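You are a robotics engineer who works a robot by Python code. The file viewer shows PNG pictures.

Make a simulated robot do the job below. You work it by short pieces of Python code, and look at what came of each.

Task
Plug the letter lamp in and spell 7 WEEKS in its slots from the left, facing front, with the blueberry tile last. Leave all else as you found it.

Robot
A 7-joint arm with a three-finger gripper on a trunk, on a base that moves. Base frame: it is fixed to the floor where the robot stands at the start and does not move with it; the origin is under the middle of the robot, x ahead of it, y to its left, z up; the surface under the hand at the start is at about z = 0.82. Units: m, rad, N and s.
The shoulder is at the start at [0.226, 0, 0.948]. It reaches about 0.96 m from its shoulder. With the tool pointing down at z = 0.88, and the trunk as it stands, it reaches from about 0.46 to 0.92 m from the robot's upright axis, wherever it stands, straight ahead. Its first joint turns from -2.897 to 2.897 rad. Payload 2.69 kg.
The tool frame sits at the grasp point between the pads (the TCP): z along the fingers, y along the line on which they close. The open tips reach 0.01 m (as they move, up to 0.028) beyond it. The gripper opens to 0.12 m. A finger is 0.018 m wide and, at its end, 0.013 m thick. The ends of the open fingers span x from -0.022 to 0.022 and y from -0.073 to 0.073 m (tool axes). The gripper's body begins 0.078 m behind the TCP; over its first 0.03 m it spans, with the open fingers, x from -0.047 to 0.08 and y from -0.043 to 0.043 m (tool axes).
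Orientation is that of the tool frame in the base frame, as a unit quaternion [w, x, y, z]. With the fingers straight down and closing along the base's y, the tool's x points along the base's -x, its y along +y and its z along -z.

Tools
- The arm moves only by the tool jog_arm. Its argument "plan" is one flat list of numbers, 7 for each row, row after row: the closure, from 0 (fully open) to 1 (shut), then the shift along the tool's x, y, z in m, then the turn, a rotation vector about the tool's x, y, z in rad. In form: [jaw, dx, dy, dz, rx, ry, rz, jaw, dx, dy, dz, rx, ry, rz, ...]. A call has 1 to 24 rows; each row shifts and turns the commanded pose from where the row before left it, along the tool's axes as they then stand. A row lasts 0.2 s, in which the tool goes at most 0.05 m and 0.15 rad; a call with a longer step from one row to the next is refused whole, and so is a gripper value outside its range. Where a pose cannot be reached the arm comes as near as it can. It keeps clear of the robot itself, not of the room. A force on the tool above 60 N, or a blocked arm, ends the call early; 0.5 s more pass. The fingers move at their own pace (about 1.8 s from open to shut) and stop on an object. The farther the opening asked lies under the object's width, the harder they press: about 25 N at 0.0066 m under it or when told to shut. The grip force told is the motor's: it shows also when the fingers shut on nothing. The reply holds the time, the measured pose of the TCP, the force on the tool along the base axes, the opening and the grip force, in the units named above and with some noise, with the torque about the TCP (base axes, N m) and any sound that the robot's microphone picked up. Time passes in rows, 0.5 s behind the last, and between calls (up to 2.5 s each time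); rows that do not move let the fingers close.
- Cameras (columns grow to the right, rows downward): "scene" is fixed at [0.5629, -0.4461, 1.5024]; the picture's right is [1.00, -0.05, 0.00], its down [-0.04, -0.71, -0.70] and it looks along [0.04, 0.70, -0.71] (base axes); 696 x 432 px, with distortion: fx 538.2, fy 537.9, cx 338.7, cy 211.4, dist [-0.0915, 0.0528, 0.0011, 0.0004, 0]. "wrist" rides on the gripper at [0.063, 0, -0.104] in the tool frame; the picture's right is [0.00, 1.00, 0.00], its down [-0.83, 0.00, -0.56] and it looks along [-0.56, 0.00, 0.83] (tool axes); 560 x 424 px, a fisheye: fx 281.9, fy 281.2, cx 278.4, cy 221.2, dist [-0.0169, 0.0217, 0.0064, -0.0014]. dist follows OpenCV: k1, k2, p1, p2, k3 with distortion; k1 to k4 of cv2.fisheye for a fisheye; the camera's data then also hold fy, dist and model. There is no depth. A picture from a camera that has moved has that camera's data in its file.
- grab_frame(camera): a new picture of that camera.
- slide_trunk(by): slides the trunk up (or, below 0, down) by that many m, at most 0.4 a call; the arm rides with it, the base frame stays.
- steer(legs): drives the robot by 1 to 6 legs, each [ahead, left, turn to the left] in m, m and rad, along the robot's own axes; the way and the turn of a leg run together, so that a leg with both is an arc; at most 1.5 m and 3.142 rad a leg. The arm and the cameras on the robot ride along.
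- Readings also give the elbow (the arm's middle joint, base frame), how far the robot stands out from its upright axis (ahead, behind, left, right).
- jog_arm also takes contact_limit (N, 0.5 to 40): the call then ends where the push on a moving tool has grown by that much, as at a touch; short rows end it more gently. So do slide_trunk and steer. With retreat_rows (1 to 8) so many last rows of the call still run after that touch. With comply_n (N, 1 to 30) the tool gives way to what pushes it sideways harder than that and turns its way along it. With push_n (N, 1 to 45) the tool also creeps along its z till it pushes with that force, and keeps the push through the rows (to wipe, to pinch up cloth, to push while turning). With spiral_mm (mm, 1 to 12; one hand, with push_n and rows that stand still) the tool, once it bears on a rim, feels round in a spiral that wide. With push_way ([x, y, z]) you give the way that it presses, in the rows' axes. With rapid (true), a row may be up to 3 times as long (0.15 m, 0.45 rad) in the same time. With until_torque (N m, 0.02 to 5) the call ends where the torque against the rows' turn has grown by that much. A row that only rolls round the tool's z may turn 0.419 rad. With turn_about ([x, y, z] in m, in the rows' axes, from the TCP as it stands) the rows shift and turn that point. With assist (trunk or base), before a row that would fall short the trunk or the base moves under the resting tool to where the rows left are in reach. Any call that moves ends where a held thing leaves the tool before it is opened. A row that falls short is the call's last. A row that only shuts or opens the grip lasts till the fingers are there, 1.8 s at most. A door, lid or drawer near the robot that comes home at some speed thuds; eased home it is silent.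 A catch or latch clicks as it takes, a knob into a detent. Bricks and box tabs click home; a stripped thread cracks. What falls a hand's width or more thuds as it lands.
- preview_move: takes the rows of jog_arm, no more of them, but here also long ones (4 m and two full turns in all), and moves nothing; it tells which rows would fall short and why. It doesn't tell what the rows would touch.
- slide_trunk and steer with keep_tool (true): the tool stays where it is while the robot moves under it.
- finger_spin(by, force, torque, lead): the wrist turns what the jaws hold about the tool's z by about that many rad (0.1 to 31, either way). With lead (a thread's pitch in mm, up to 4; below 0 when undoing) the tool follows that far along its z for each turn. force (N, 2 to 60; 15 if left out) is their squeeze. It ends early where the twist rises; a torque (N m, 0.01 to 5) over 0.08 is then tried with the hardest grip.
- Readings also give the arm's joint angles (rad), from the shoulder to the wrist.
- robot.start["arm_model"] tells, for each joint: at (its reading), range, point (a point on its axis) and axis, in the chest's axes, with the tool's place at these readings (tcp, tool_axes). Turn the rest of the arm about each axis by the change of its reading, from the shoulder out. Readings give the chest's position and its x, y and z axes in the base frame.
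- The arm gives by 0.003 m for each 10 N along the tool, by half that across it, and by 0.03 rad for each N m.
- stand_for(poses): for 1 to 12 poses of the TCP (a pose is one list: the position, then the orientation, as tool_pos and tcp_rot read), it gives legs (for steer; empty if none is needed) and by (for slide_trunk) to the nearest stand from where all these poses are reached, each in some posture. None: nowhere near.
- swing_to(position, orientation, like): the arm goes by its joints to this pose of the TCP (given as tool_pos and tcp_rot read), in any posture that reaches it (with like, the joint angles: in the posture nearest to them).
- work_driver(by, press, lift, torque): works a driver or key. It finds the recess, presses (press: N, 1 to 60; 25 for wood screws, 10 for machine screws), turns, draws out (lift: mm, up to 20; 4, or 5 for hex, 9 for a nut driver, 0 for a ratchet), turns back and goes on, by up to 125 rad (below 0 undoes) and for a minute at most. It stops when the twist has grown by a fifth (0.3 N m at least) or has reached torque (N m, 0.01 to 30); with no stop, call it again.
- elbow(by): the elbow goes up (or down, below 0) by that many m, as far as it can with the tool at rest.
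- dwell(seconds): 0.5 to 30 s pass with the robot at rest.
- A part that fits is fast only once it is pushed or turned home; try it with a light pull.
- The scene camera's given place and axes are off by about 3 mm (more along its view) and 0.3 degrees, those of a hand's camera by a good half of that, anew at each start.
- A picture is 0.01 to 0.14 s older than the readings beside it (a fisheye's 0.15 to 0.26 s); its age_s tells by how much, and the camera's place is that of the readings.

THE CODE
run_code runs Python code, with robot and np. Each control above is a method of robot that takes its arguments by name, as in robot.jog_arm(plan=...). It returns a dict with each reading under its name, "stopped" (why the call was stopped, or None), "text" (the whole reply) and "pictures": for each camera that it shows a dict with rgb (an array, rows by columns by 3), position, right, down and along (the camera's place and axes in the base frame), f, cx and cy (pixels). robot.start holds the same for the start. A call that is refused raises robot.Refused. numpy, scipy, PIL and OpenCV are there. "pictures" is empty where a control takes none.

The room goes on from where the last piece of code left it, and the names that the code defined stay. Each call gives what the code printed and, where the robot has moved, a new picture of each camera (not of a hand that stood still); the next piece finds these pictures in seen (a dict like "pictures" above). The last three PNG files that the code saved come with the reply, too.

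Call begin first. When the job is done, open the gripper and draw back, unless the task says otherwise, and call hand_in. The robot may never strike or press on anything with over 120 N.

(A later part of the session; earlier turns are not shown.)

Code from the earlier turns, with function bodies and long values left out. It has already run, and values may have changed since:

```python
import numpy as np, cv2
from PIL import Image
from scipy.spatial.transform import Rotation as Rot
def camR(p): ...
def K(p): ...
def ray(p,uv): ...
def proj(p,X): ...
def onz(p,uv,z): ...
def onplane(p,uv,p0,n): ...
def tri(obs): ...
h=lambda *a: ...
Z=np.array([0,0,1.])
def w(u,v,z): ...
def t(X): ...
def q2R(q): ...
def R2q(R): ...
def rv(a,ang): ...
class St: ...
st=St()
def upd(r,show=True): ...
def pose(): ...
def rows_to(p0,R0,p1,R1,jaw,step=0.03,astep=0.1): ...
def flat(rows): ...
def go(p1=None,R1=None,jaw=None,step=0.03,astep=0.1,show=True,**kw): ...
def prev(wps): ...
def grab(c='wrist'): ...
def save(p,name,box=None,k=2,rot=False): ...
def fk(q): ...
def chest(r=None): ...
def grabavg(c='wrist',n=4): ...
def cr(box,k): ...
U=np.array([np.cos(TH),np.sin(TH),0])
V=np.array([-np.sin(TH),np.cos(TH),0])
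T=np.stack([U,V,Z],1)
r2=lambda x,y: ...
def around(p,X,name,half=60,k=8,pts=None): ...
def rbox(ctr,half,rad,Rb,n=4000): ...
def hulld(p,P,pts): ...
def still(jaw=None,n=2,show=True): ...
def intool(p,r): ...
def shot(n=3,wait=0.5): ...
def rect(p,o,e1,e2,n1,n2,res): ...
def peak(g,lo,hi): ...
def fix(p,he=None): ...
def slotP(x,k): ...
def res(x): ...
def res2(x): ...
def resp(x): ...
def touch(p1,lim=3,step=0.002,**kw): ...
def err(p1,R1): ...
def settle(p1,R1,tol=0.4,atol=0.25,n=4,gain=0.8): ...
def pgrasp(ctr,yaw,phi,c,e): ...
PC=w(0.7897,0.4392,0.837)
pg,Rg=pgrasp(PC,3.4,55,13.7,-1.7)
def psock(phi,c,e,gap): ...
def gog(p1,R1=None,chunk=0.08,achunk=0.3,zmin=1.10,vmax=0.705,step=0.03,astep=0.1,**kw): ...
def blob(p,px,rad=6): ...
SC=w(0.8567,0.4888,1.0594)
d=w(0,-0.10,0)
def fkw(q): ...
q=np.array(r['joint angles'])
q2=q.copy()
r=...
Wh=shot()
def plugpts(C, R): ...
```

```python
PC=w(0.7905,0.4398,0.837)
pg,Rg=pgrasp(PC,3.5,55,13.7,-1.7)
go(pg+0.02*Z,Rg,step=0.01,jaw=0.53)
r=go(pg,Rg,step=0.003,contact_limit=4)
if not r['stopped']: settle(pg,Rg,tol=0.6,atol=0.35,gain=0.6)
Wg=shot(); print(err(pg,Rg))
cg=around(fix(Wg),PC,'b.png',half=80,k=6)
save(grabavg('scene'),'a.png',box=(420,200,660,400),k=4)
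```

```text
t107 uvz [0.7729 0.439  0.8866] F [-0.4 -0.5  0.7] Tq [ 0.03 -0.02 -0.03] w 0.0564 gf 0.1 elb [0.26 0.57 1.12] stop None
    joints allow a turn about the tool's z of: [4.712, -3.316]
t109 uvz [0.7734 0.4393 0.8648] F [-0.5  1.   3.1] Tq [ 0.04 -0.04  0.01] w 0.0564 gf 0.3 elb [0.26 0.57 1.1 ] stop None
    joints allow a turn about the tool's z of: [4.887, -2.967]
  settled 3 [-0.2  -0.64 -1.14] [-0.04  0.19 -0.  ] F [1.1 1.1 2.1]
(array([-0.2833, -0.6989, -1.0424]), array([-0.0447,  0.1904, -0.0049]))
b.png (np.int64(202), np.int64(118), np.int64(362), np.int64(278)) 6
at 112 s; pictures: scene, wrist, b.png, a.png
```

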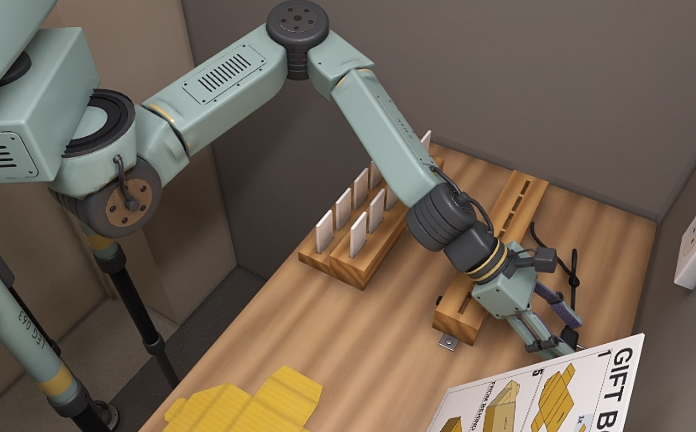

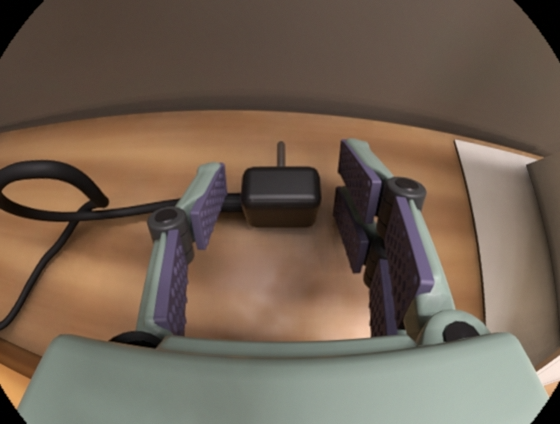

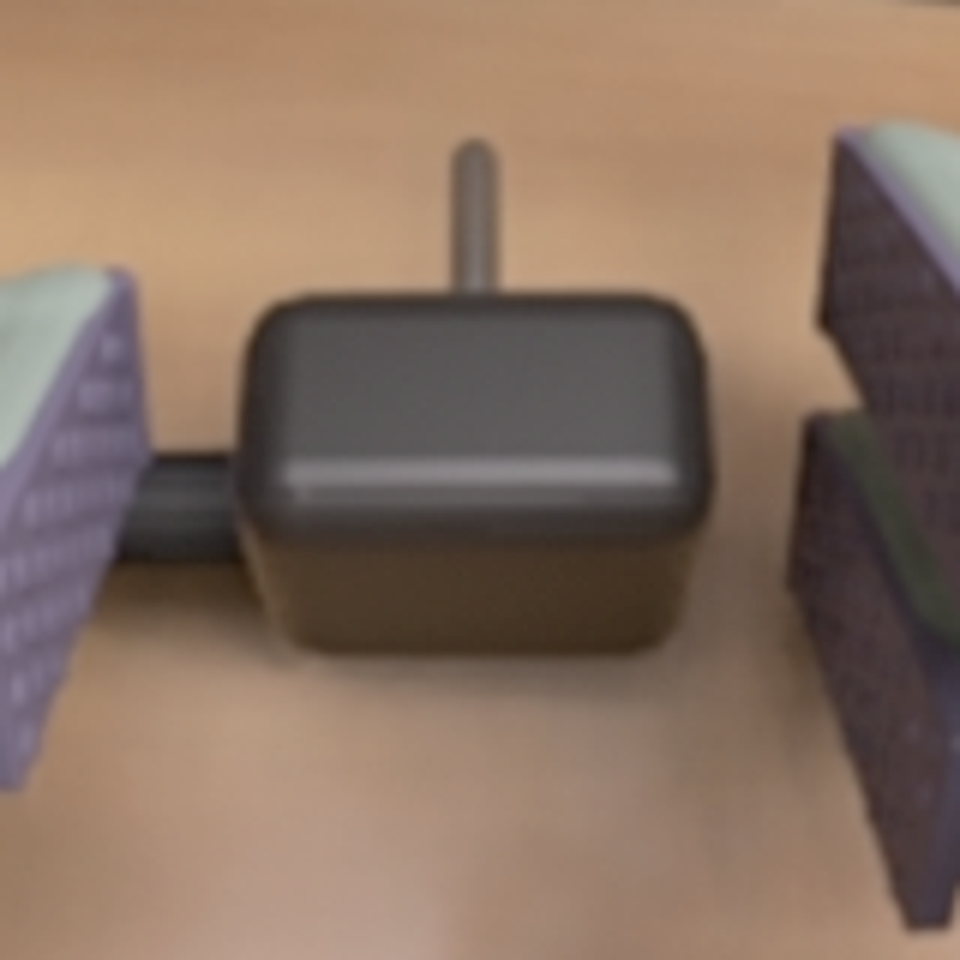

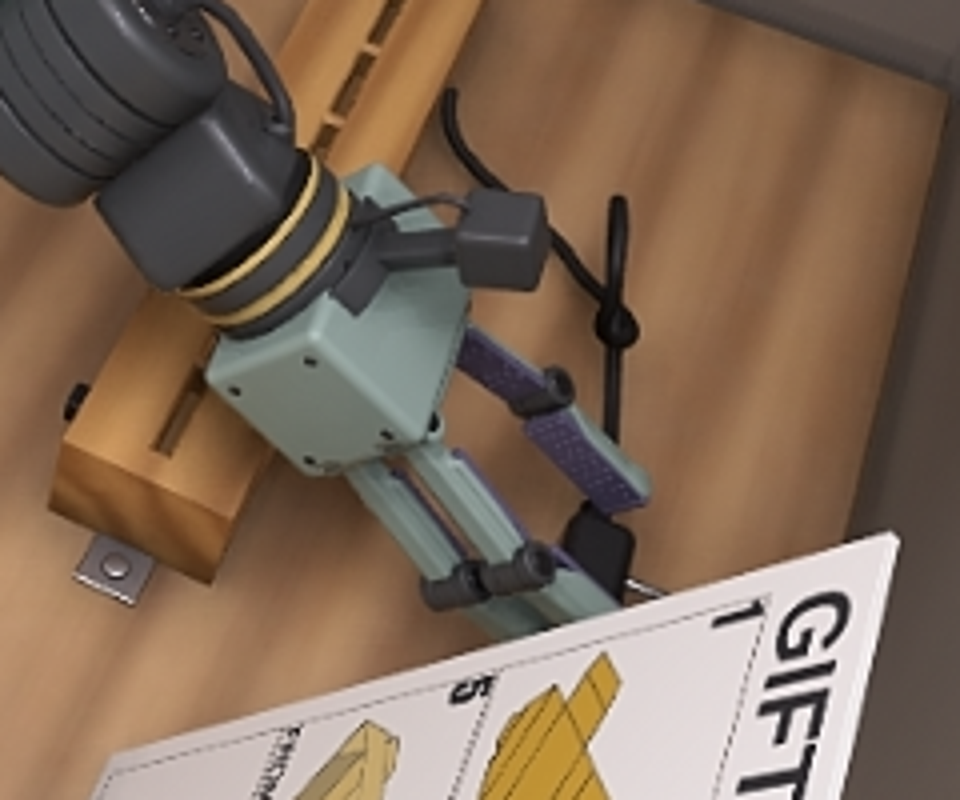

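```python
def nudge(d,R=None,n=2,show=True,**kw):
    p0,R0=pose(); rvv=np.zeros(3) if R is None else Rot.from_matrix(R0.T@R@R0).as_rotvec()
    return upd(robot.jog_arm(plan=flat([[st.jaw,*(R0.T@np.array(d)),*rvv]]+[[st.jaw,0,0,0,0,0,0]]*n),**kw),show)
still(n=4)
nudge(0.0012*Z+0.0005*U,n=4)
Wg=shot(); cg=around(fix(Wg),PC,'b.png',half=80,k=6,pts=plugpts(PC,rv(Z,3.4)@T))
```

```text
t113 uvz [0.7743 0.4396 0.8663] F [0.2 0.6 3.1] Tq [ 0.1  -0.04  0.  ] w 0.0563 gf 0.6 elb [0.27 0.58 1.1 ] stop None
    mean force: [0.7, 0.41, 2.85] | joints allow a turn about the tool's z of: [4.887, -2.967]
t114 uvz [0.7743 0.4394 0.8665] F [0.3 0.1 0.7] Tq [ 0.01 -0.04 -0.01] w 0.0563 gf 0.1 elb [0.27 0.58 1.1 ] stop None
    mean force: [0.75, -0.22, 1.17] | joints allow a turn about the tool's z of: [4.887, -2.967]
b.png (np.int64(204), np.int64(118), np.int64(364), np.int64(278)) 6
at 114 s; pictures: scene, wrist, b.png
```

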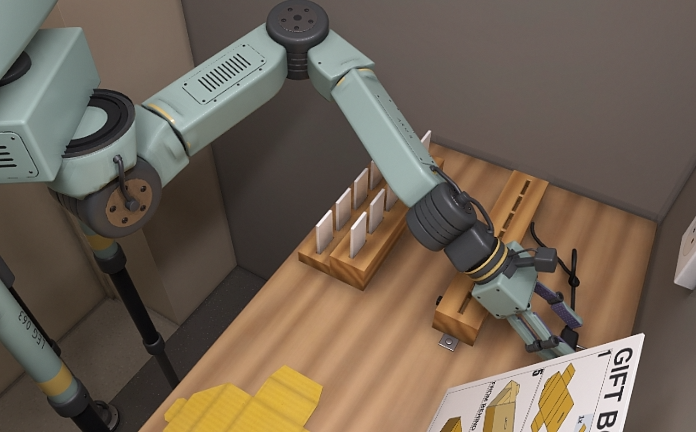

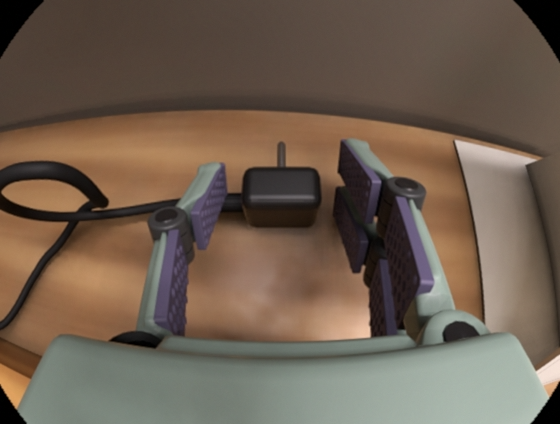

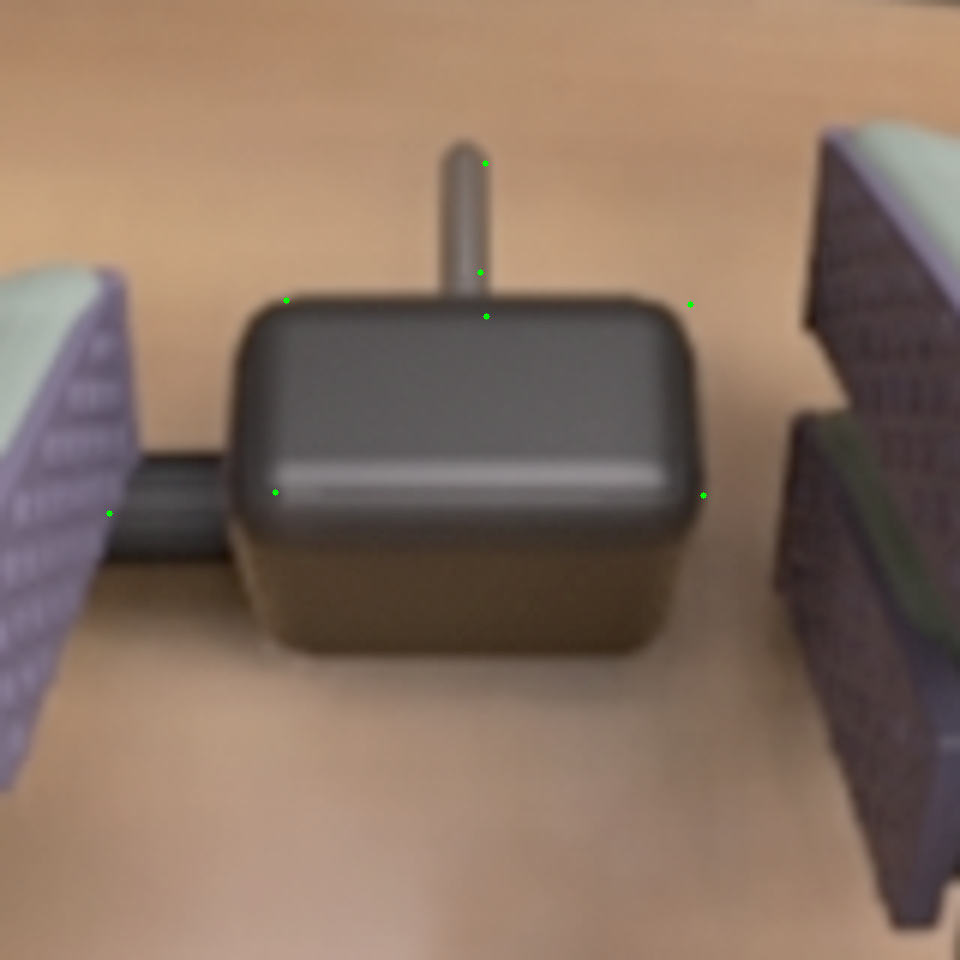

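```python
nudge(0.001*Z,n=4)
still(0.62,2); still(0.69,2); still(0.80,3)
Wg2=shot(); cg=around(fix(Wg2),PC,'b.png',half=80,k=6)
```

```text
t115 uvz [0.7735 0.4397 0.866 ] F [-0.   0.2  0. ] Tq [ 0.01  0.03 -0.01] w 0.0563 gf 0.1 elb [0.27 0.57 1.1 ] stop None
    mean force: [0.09, 0.08, -0.06] | joints allow a turn about the tool's z of: [4.887, -2.967]
t116 uvz [0.7735 0.4397 0.866 ] F [ 0.  -0.4 -0.2] Tq [ 0.01  0.01 -0.01] w 0.0454 gf 0.1 elb [0.27 0.57 1.1 ] stop None
    mean force: [0.26, -0.03, 0.29] | joints allow a turn about the tool's z of: [4.887, -2.967]
t117 uvz [0.7735 0.4395 0.866 ] F [ 1.3 -0.6  1. ] Tq [ 0.    0.   -0.01] w 0.0399 gf 9.1 elb [0.27 0.57 1.1 ] stop None
    mean force: [0.02, -0.22, 0.23] | joints allow a turn about the tool's z of: [4.887, -2.967]
t118 uvz [0.7735 0.4395 0.866 ] F [ 0.1 -0.3  0.1] Tq [-0.02  0.03 -0.02] w 0.0399 gf 24.4 elb [0.27 0.57 1.1 ] stop None
    mean force: [-0.19, -0.05, -0.15] | joints allow a turn about the tool's z of: [4.887, -2.967]
b.png (np.int64(204), np.int64(119), np.int64(364), np.int64(279)) 6
at 119 s; pictures: scene, wrist, b.png
```

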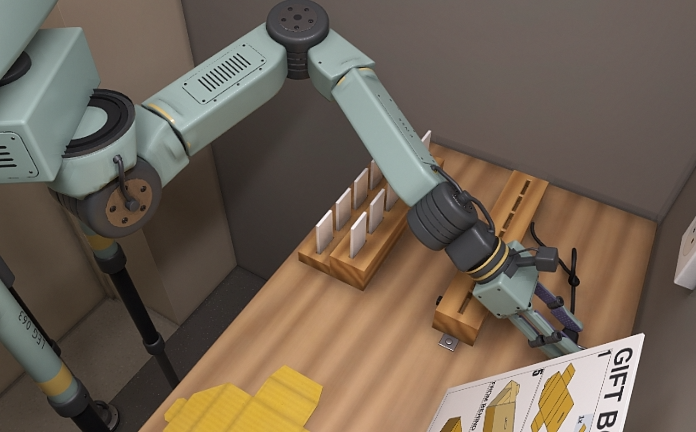

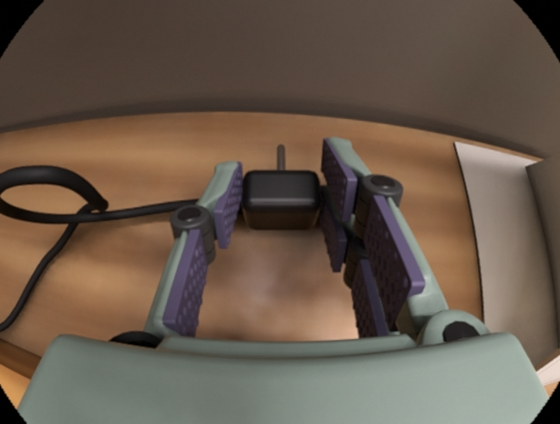

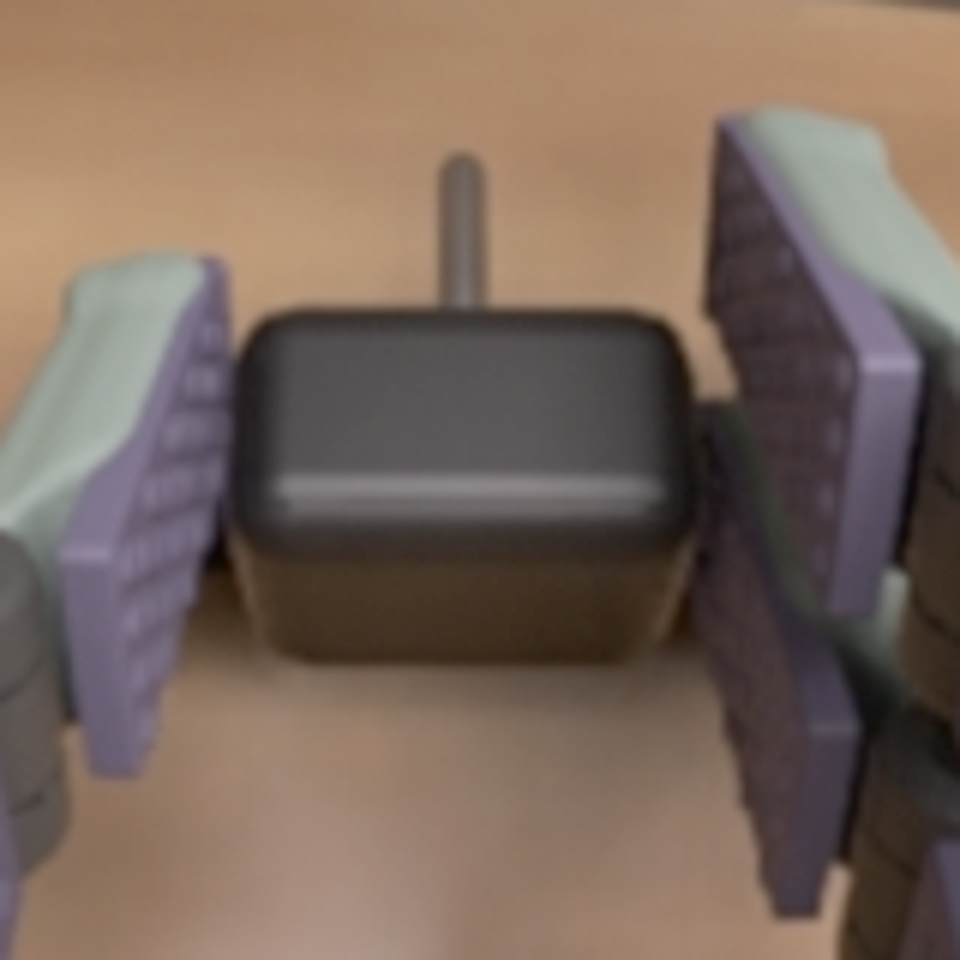

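```python
st.jaw=1.0; still(1.0,2)
pA,RA=pose()
go(pA+0.03*Z,step=0.006)
Wl=shot()
def side(ps,box,k,name):
    Image.fromarray(np.hstack([(255*(np.array(Image.fromarray(p['rgb']).crop(box).resize(((box[2]-box[0])*k,(box[3]-box[1])*k),Image.BICUBIC))/255.)**0.7).astype(np.uint8) for p in ps])).save(name)
side([Wg2,Wl],(230,130,335,240),7,'b.png'); still(n=4)
```

```text
t119 uvz [0.7735 0.4395 0.866 ] F [-0.9 -0.7  0.1] Tq [ 0.01 -0.04  0.  ] w 0.0399 gf 24.0 elb [0.27 0.57 1.1 ] stop None
    mean force: [-0.15, -0.12, -0.13] | joints allow a turn about the tool's z of: [4.887, -2.967]
t120 uvz [0.7753 0.4384 0.8957] F [ 0.6  0.  -0.5] Tq [-0.03  0.02 -0.02] w 0.0399 gf 23.5 elb [0.26 0.57 1.13] stop None
    joints allow a turn about the tool's z of: [4.538, -3.142]
t122 uvz [0.7755 0.4383 0.8956] F [ 0.2 -0.2 -0.6] Tq [-0.03  0.01  0.05] w 0.0399 gf 23.9 elb [0.26 0.57 1.13] stop None
    mean force: [0.2, 0.17, -1.11] | joints allow a turn about the tool's z of: [4.538, -3.142]
at 122 s; pictures: scene, wrist, b.png
```

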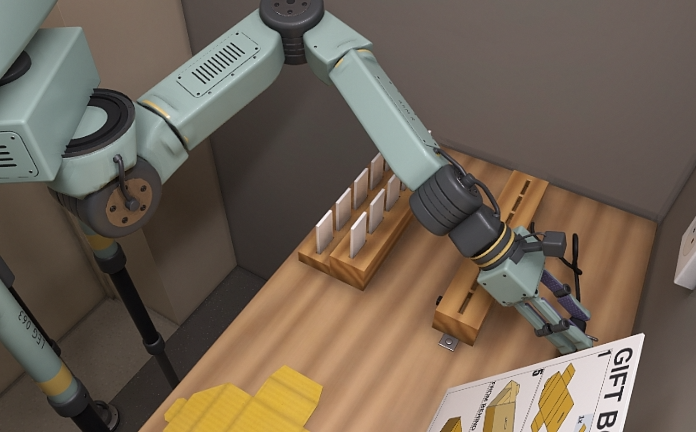

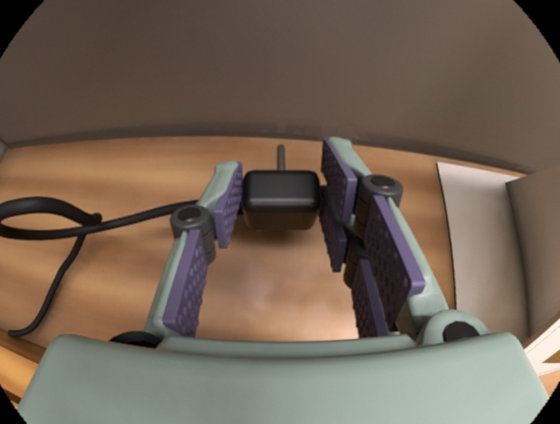

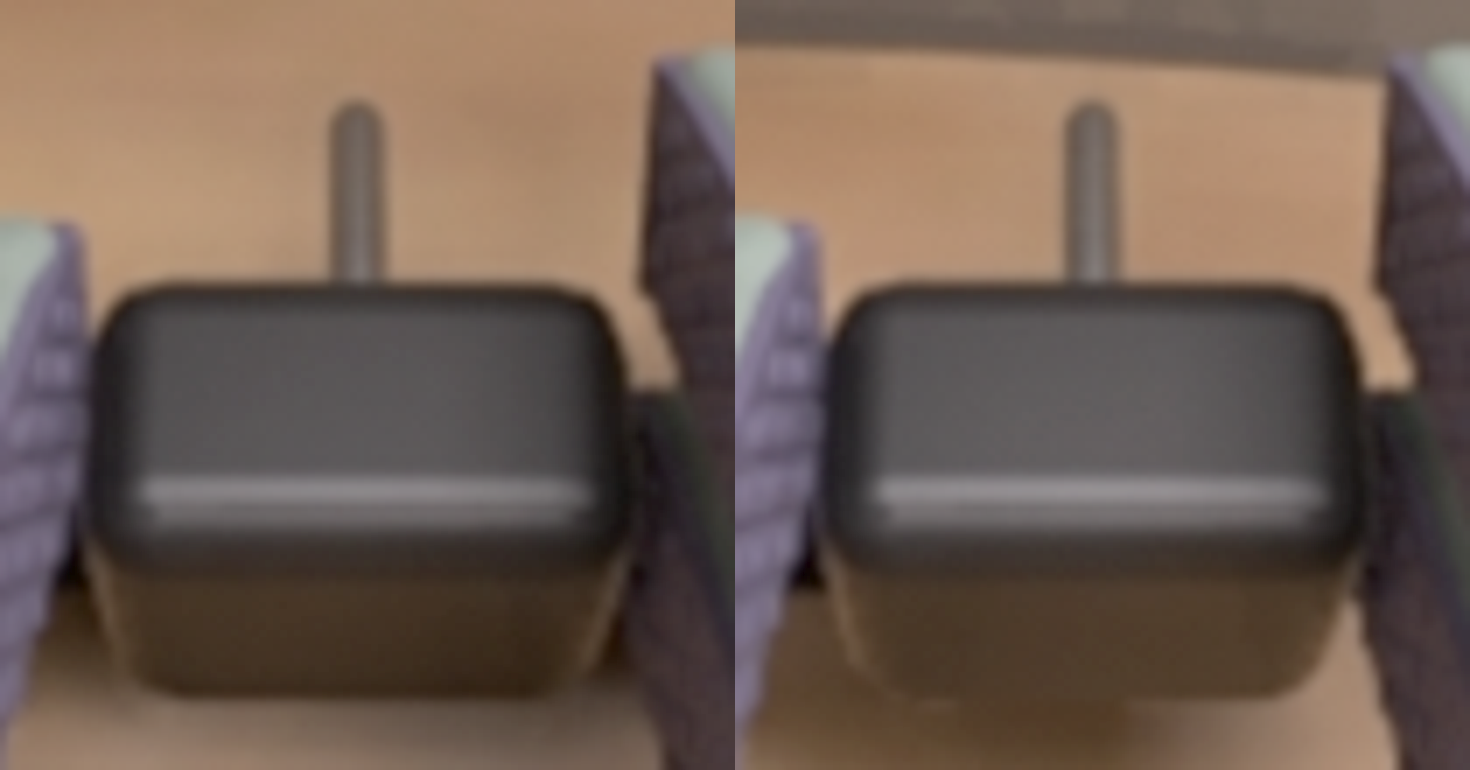

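```python
tip_px=np.array([230+357/7-0.5,130+(100+27)/7-0.5])   # centre of the rounded tip of the upper pin
tipw=onz(fix(Wg2),tip_px,0.8462)[0]; print(t(tipw))
RPw=rv(Z,3.5)@T
Rg2=Wg2['tR']; pg2=Wg2['tp']
RP=Rg2.T@RPw                                   # plug axes in the tool frame
TIP=Rg2.T@(tipw+0.002*RPw[:,0]-0.0095*Z-pg2)   # middle between the pin ends, tool frame
print(TIP,RP)
def plugpose(tipworld,Rplug):
    R=Rplug@RP.T; return tipworld-R@TIP,R
RS=rv(U,-90)@T
gog(*plugpose(w(0.815,0.46,0.94),T),zmin=1.09,step=0.015,astep=0.06,chunk=0.05)
gog(*plugpose(w(0.815,0.475,1.0),rv(U,-45)@T),zmin=1.09,step=0.015,astep=0.06,chunk=0.05,achunk=0.22)
Wl2=shot(); side([Wl,Wl2],(230,130,335,240),7,'b.png'); still(n=4)
```

```text
[0.8179 0.4434 0.8462]
[ 0.0026 -0.0013  0.055 ] [[ 0.5716  0.0024  0.8205]
 [ 0.0007 -1.      0.0025]
 [ 0.8205 -0.0009 -0.5716]]
t124 uvz [0.7675 0.4568 0.97  ] F [-0.6 -0.  -2. ] Tq [-0.01  0.    0.02] w 0.0399 gf 23.8 elb [0.23 0.57 1.14] stop None
    joints allow a turn about the tool's z of: [4.014, -3.316]
  q [-0.941, 1.881, 1.573, 1.976, 1.892, 0.62, -0.764]
  elbow raised [0.22   0.5803 1.0894] [0.2133 0.5724 1.143 ]
  elbow raised [0.2166 0.5884 1.0648] [0.2123 0.5709 1.1403]
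t131 uvz [0.7686 0.4932 1.0216] F [ 0.5  0.6 -1.1] Tq [ 0.03 -0.01  0.03] w 0.0399 gf 24.6 elb [0.21 0.57 1.14] stop None
  q [-0.995, 1.901, 1.642, 1.669, 0.398, 0.51, 0.068]
t132 uvz [0.7685 0.4931 1.0217] F [ 0.5 -0.2 -1.1] Tq [-0.04  0.04 -0.01] w 0.0399 gf 23.8 elb [0.21 0.57 1.14] stop None
    mean force: [-0.19, 0.12, -1.31] | joints allow a turn about the tool's z of: [3.491, -3.665]
at 132 s; pictures: scene, wrist, b.png
```

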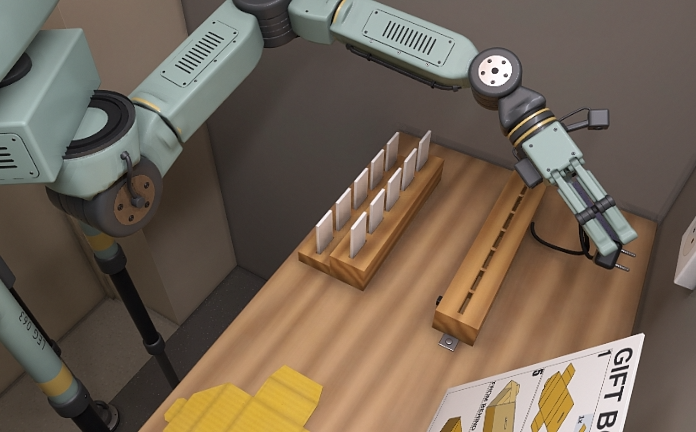

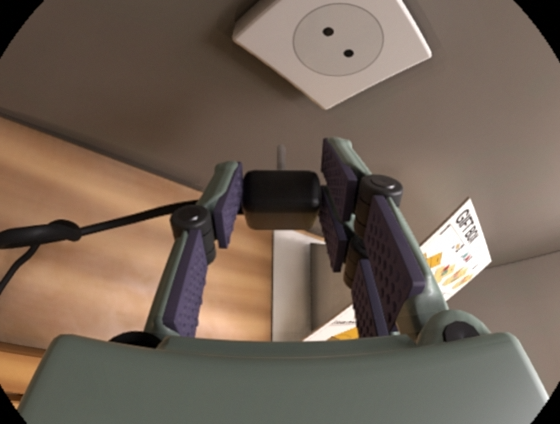

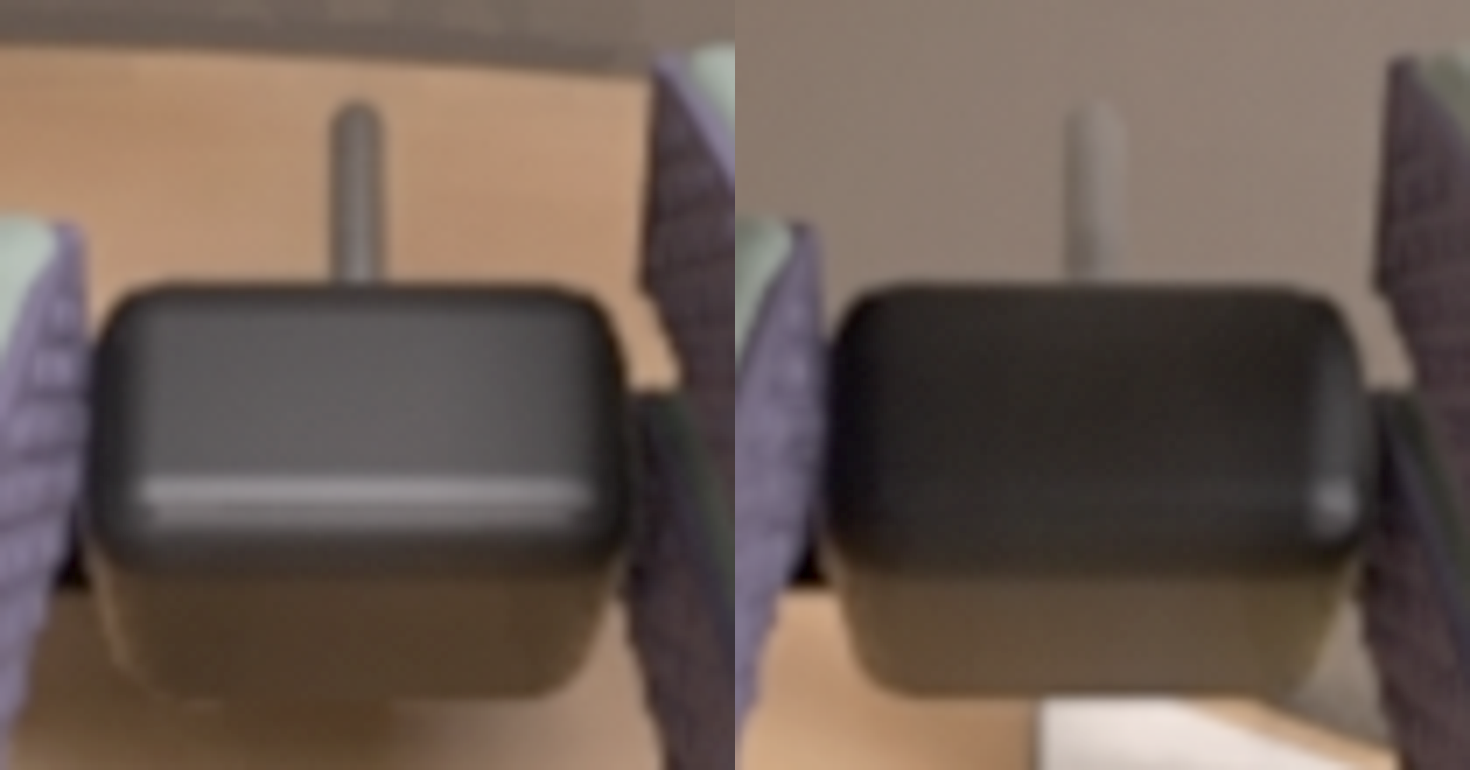

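```python
gog(*plugpose(SC-0.035*U-0.01*Z,RS),zmin=1.09,step=0.015,astep=0.06,chunk=0.05,achunk=0.22)
still(n=4)
ps_,Rs_=plugpose(SC-0.015*U,RS)
go(ps_,Rs_,step=0.005,contact_limit=5)
Wa=shot(); Sa=grabavg('scene'); print(err(ps_,Rs_))
ca=around(fix(Wa),SC-0.01*U,'b.png',half=60,k=8,pts=[SC+0.0095*V,SC-0.0095*V])
save(Sa,'a.png',box=(596,190,696,310),k=8)
```

```text
elbow raised [0.2208 0.584  1.0769] [0.2269 0.569  1.1388]
t138 uvz [0.7759 0.5173 1.0508] F [-0.1  0.7 -2. ] Tq [0.02 0.01 0.02] w 0.0399 gf 23.6 elb [0.23 0.58 1.09] stop None
    joints allow a turn about the tool's z of: [3.665, -3.491]
  q [-0.948, 1.777, 1.737, 1.484, -0.386, 0.712, 0.218]
t139 uvz [0.7757 0.5172 1.0508] F [-0.7  0.6 -1.6] Tq [ 0.07  0.01 -0.01] w 0.0399 gf 23.5 elb [0.23 0.58 1.09] stop None
    mean force: [0.02, 0.19, -1.4] | joints allow a turn about the tool's z of: [3.665, -3.491]
t140 uvz [0.7952 0.5184 1.0611] F [-0.4  0.7 -0.7] Tq [ 0.08  0.06 -0.03] w 0.0399 gf 24.3 elb [0.25 0.58 1.1 ] stop None
    joints allow a turn about the tool's z of: [3.665, -3.491]
(array([ 0.062 , -0.5051,  0.0103]), array([ 0.2555, -0.3661, -0.0739]))
b.png (np.int64(220), np.int64(87), np.int64(340), np.int64(207)) 8
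at 141 s; pictures: scene, wrist, b.png, a.png
```

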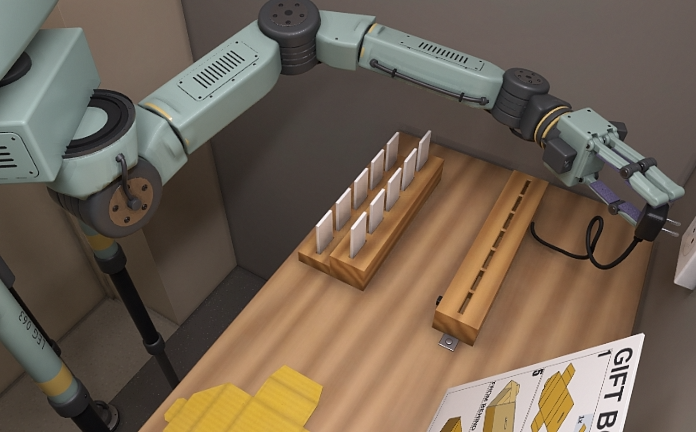

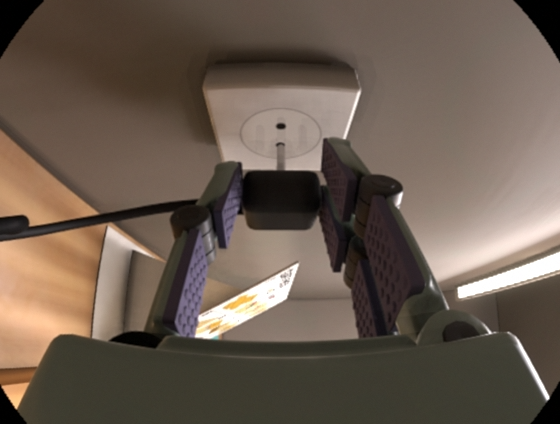

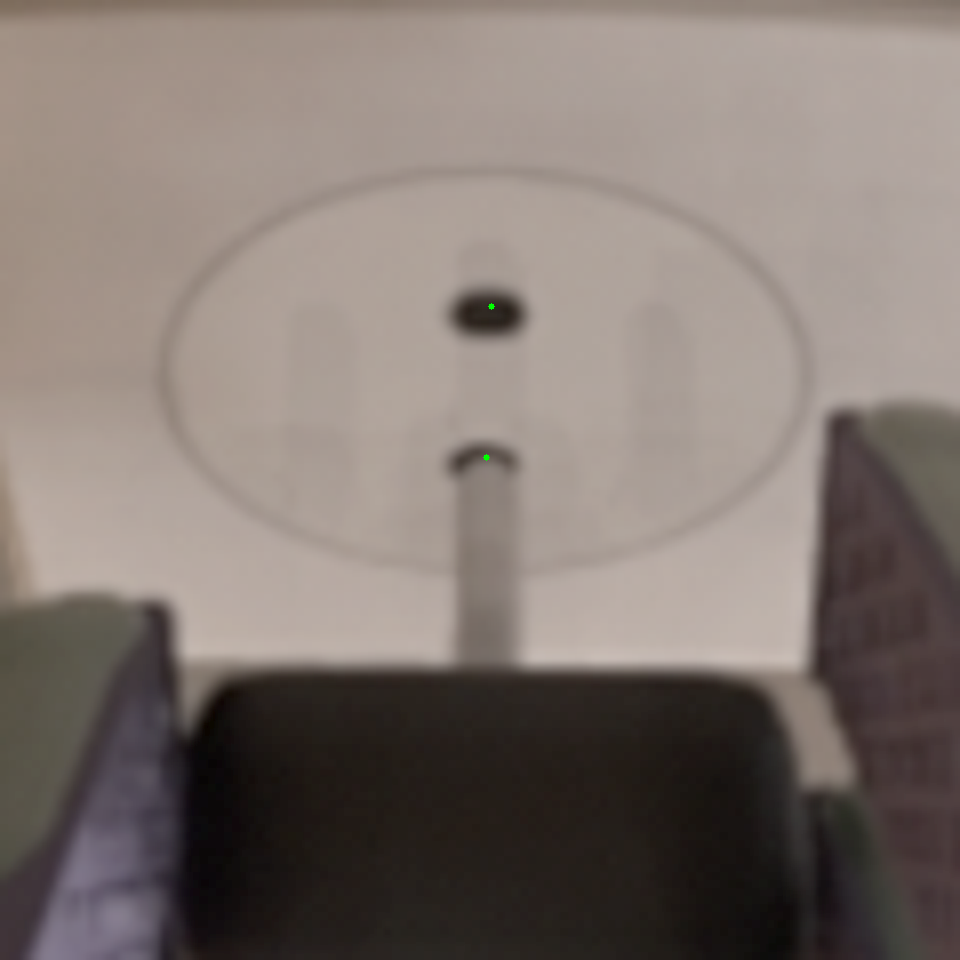

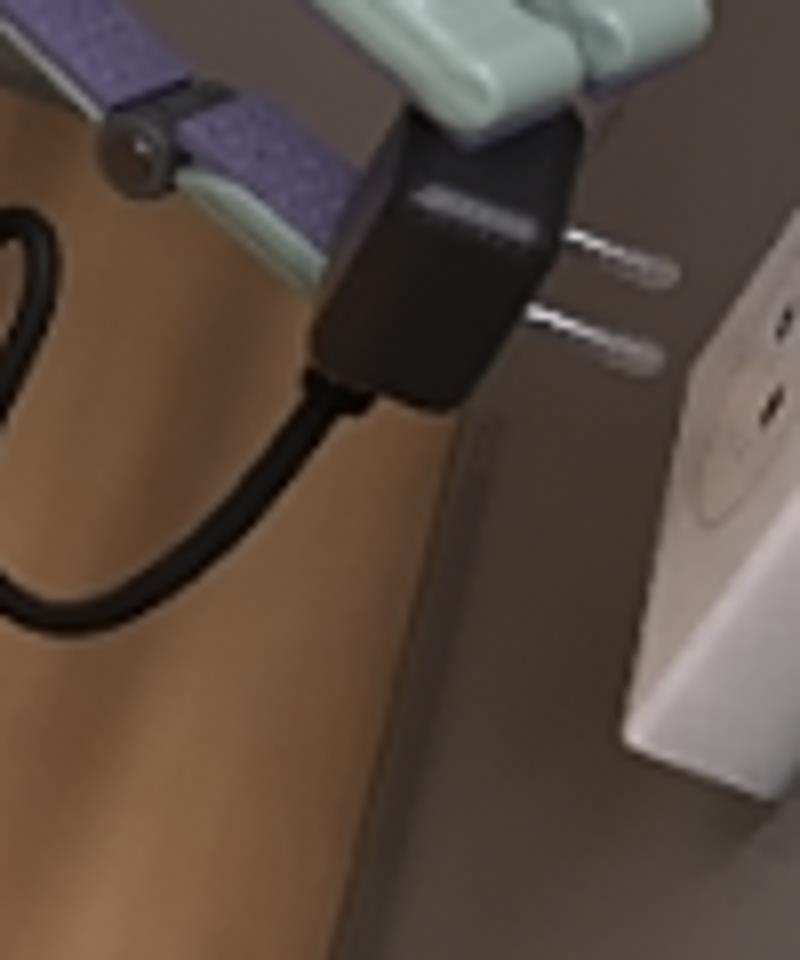

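```python
sa=cr((596,190),8)
P=t(onz(Sa,[sa(575,237),sa(665,274),sa(535,314),sa(648,359),sa(786,320),sa(772,408)],1.0594)); print(P)
print('dir',np.degrees(np.arctan2(*(P[1]-P[0])[[1,0]])),np.degrees(np.arctan2(*(P[3]-P[2])[[1,0]])))
print('hole-tip',(P[4]-P[1])*1000,(P[5]-P[3])*1000)
```

```text
[[0.8277 0.5061 1.0594]
 [0.8404 0.5051 1.0594]
 [0.8247 0.4865 1.0594]
 [0.8403 0.4857 1.0594]
 [0.857  0.5045 1.0594]
 [0.8571 0.4849 1.0594]]
dir -4.628415916592907 -2.873324097655025
hole-tip [16.6549 -0.5611  0.    ] [16.7849 -0.7746  0.    ]
at 141 s; pictures: none, as the robot has not moved
```

```python
def lin(d,step=0.002,tail=2,show=True,**kw):
    p0,R0=pose(); d=np.array(d); n=max(1,int(np.ceil(np.linalg.norm(d)/step-1e-9)))
    rows=[[st.jaw,*(R0.T@d/n),0,0,0]]*n+[[st.jaw,0,0,0,0,0,0]]*tail
    assert len(rows)<=24
    return upd(robot.jog_arm(plan=flat(rows),**kw),show)
lin(0.012*U-0.0005*V,contact_limit=4)
Wa=shot(); Sa=grabavg('scene')
ca=around(fix(Wa),SC-0.01*U,'b.png',half=50,k=8)
save(Sa,'a.png',box=(636,190,696,280),k=10)
```

```text
t143 uvz [0.8063 0.517  1.059 ] F [ 0.  -0.4 -1.7] Tq [0.09 0.03 0.03] w 0.0399 gf 23.8 elb [0.26 0.58 1.09] stop None
    mean force: [-0.32, 0.93, -1.08] | joints allow a turn about the tool's z of: [3.665, -3.491]
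b.png (np.int64(233), np.int64(114), np.int64(333), np.int64(214)) 8
at 143 s; pictures: scene, wrist, b.png, a.png
```

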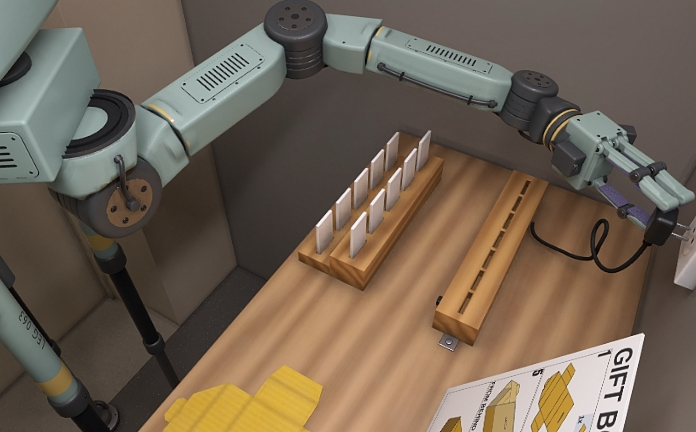

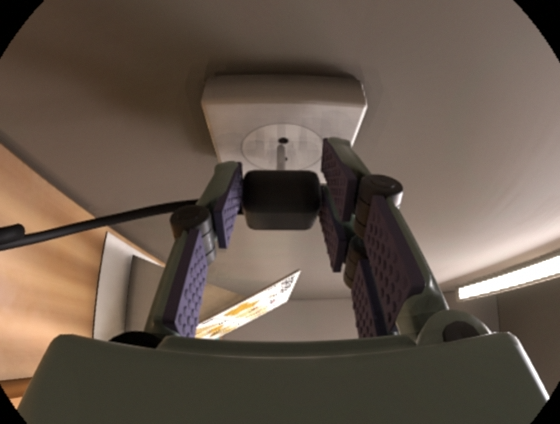

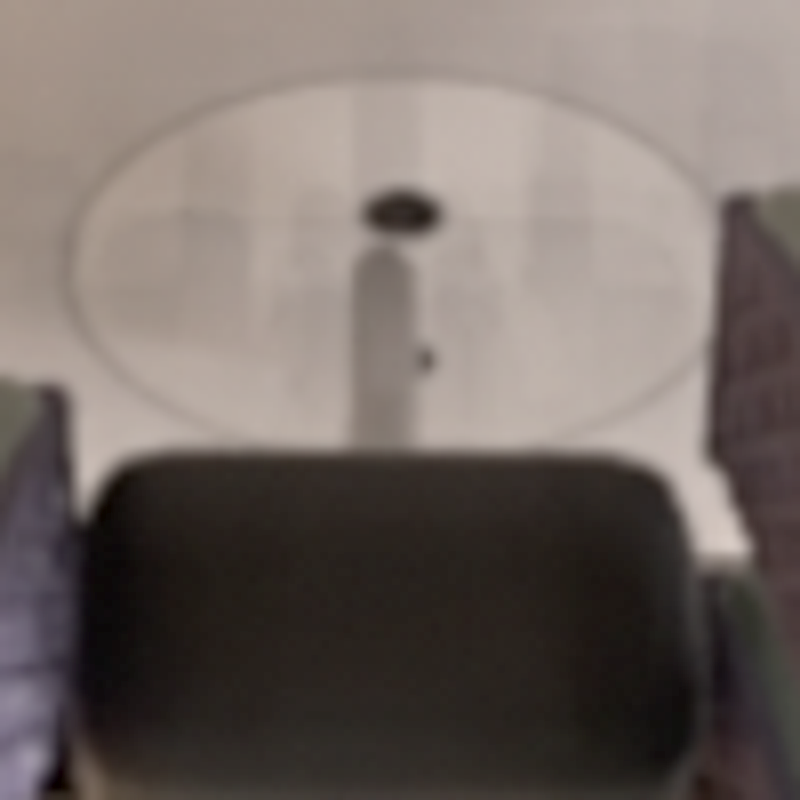

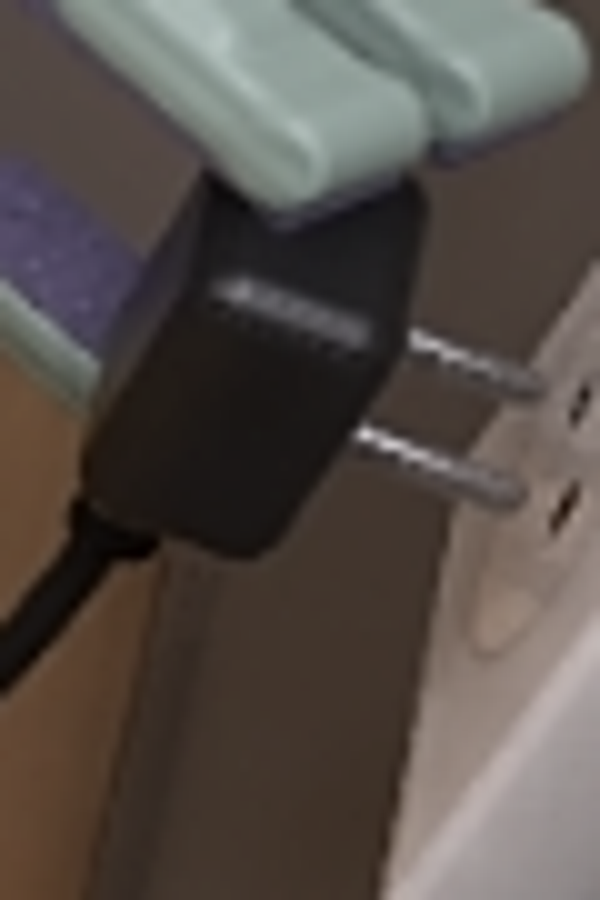

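```python
lin(0.0012*Z+0.001*U,tail=3)
Wa=shot(); 
print(blob(Wa,(282,141),4), tip_px)
r=lin(0.006*U,step=0.001,contact_limit=4); still(n=4)
Wb=shot(); Sb=grabavg('scene')
side([Wa,Wb],(250,110,315,200),9,'b.png'); save(Sb,'a.png',box=(636,190,696,280),k=10)
```

```text
t144 uvz [0.8073 0.5178 1.0598] F [ 0.3  0.7 -0.5] Tq [ 0.02  0.02 -0.01] w 0.0399 gf 23.8 elb [0.26 0.58 1.1 ] stop None
    mean force: [0.02, 0.59, -1.35] | joints allow a turn about the tool's z of: [3.665, -3.491]
[279.8422 142.0278] [280.5    147.6429]
t147 uvz [0.8123 0.518  1.0623] F [-2.8  0.4 -2.4] Tq [ 0.09  0.11 -0.07] w 0.0399 gf 24.0 elb [0.27 0.57 1.1 ] stop None
    mean force: [-2.5, 0.98, -2.61] | joints allow a turn about the tool's z of: [3.665, -3.491]
t148 uvz [0.8123 0.518  1.0623] F [-4.1 -1.3 -3.5] Tq [ 0.1   0.09 -0.07] w 0.0399 gf 24.2 elb [0.27 0.57 1.1 ] stop None
    mean force: [-2.96, 1.33, -2.64] | joints allow a turn about the tool's z of: [3.665, -3.491]
at 148 s; pictures: scene, wrist, b.png, a.png
```

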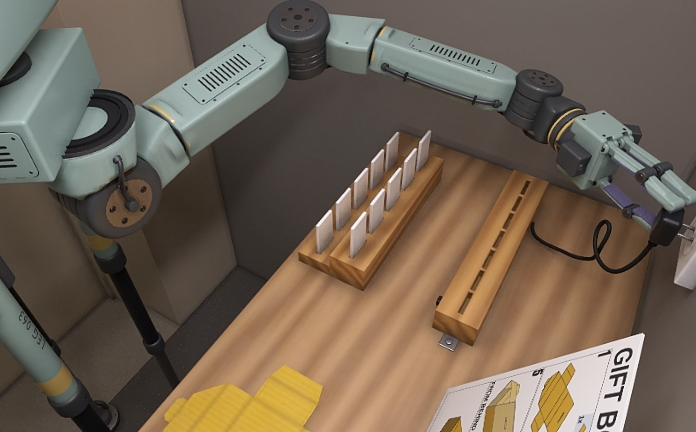

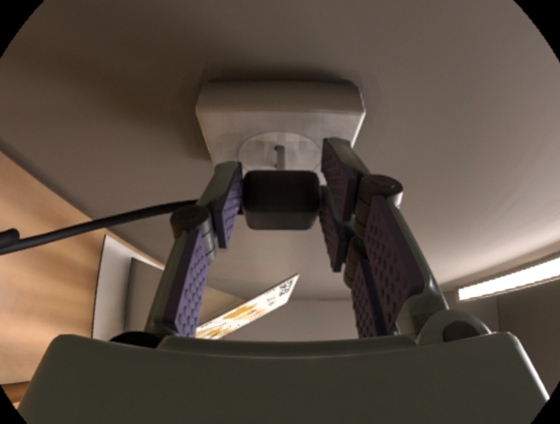

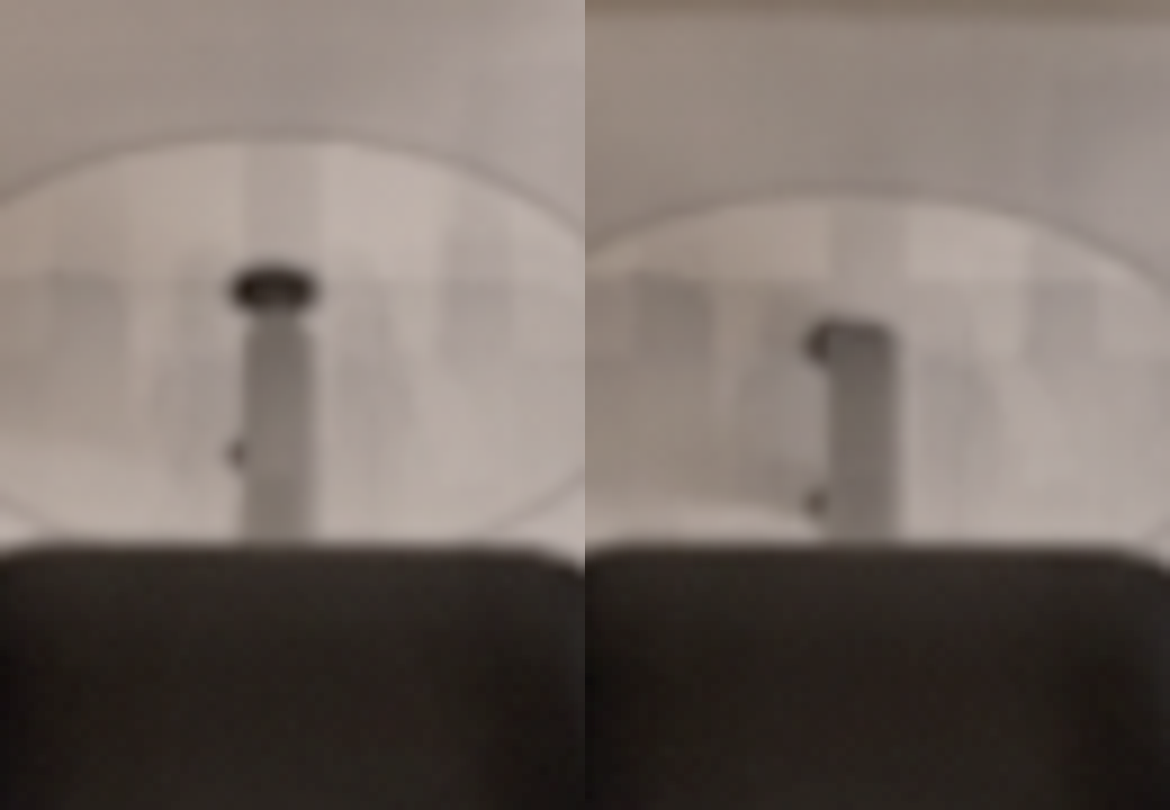

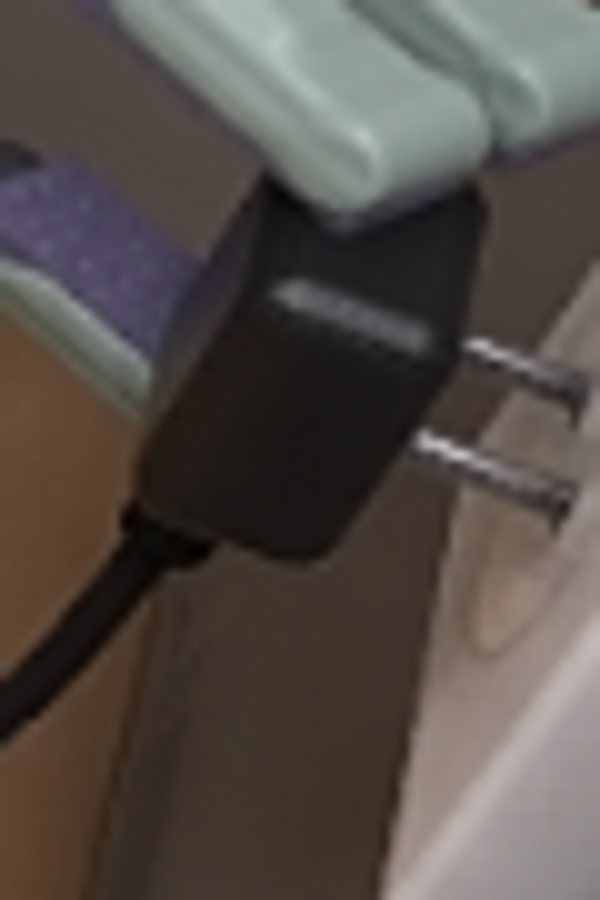

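```python
lin(-0.001*Z+0.0003*V,tail=4)
r=lin(0.004*U,step=0.001,tail=4,contact_limit=10)
Wb=shot(); Sb=grabavg('scene')
side([Wa,Wb],(250,110,315,240),7,'b.png'); save(Sb,'a.png',box=(636,190,696,280),k=10)
```

```text
t149 uvz [0.8129 0.5175 1.0605] F [-1.6 -1.3 -1. ] Tq [ 0.01  0.03 -0.09] w 0.0399 gf 24.0 elb [0.27 0.57 1.1 ] stop None
    mean force: [-2.2, 0.05, -0.83] | joints allow a turn about the tool's z of: [3.665, -3.491]
t151 uvz [0.8161 0.5181 1.0615] F [-4.8 -2.9 -1. ] Tq [ 0.01  0.02 -0.23] w 0.0399 gf 24.3 elb [0.27 0.57 1.09] stop None
    mean force: [-5.76, 0.38, -0.92] | joints allow a turn about the tool's z of: [3.665, -3.491]
at 151 s; pictures: scene, wrist, b.png, a.png
```

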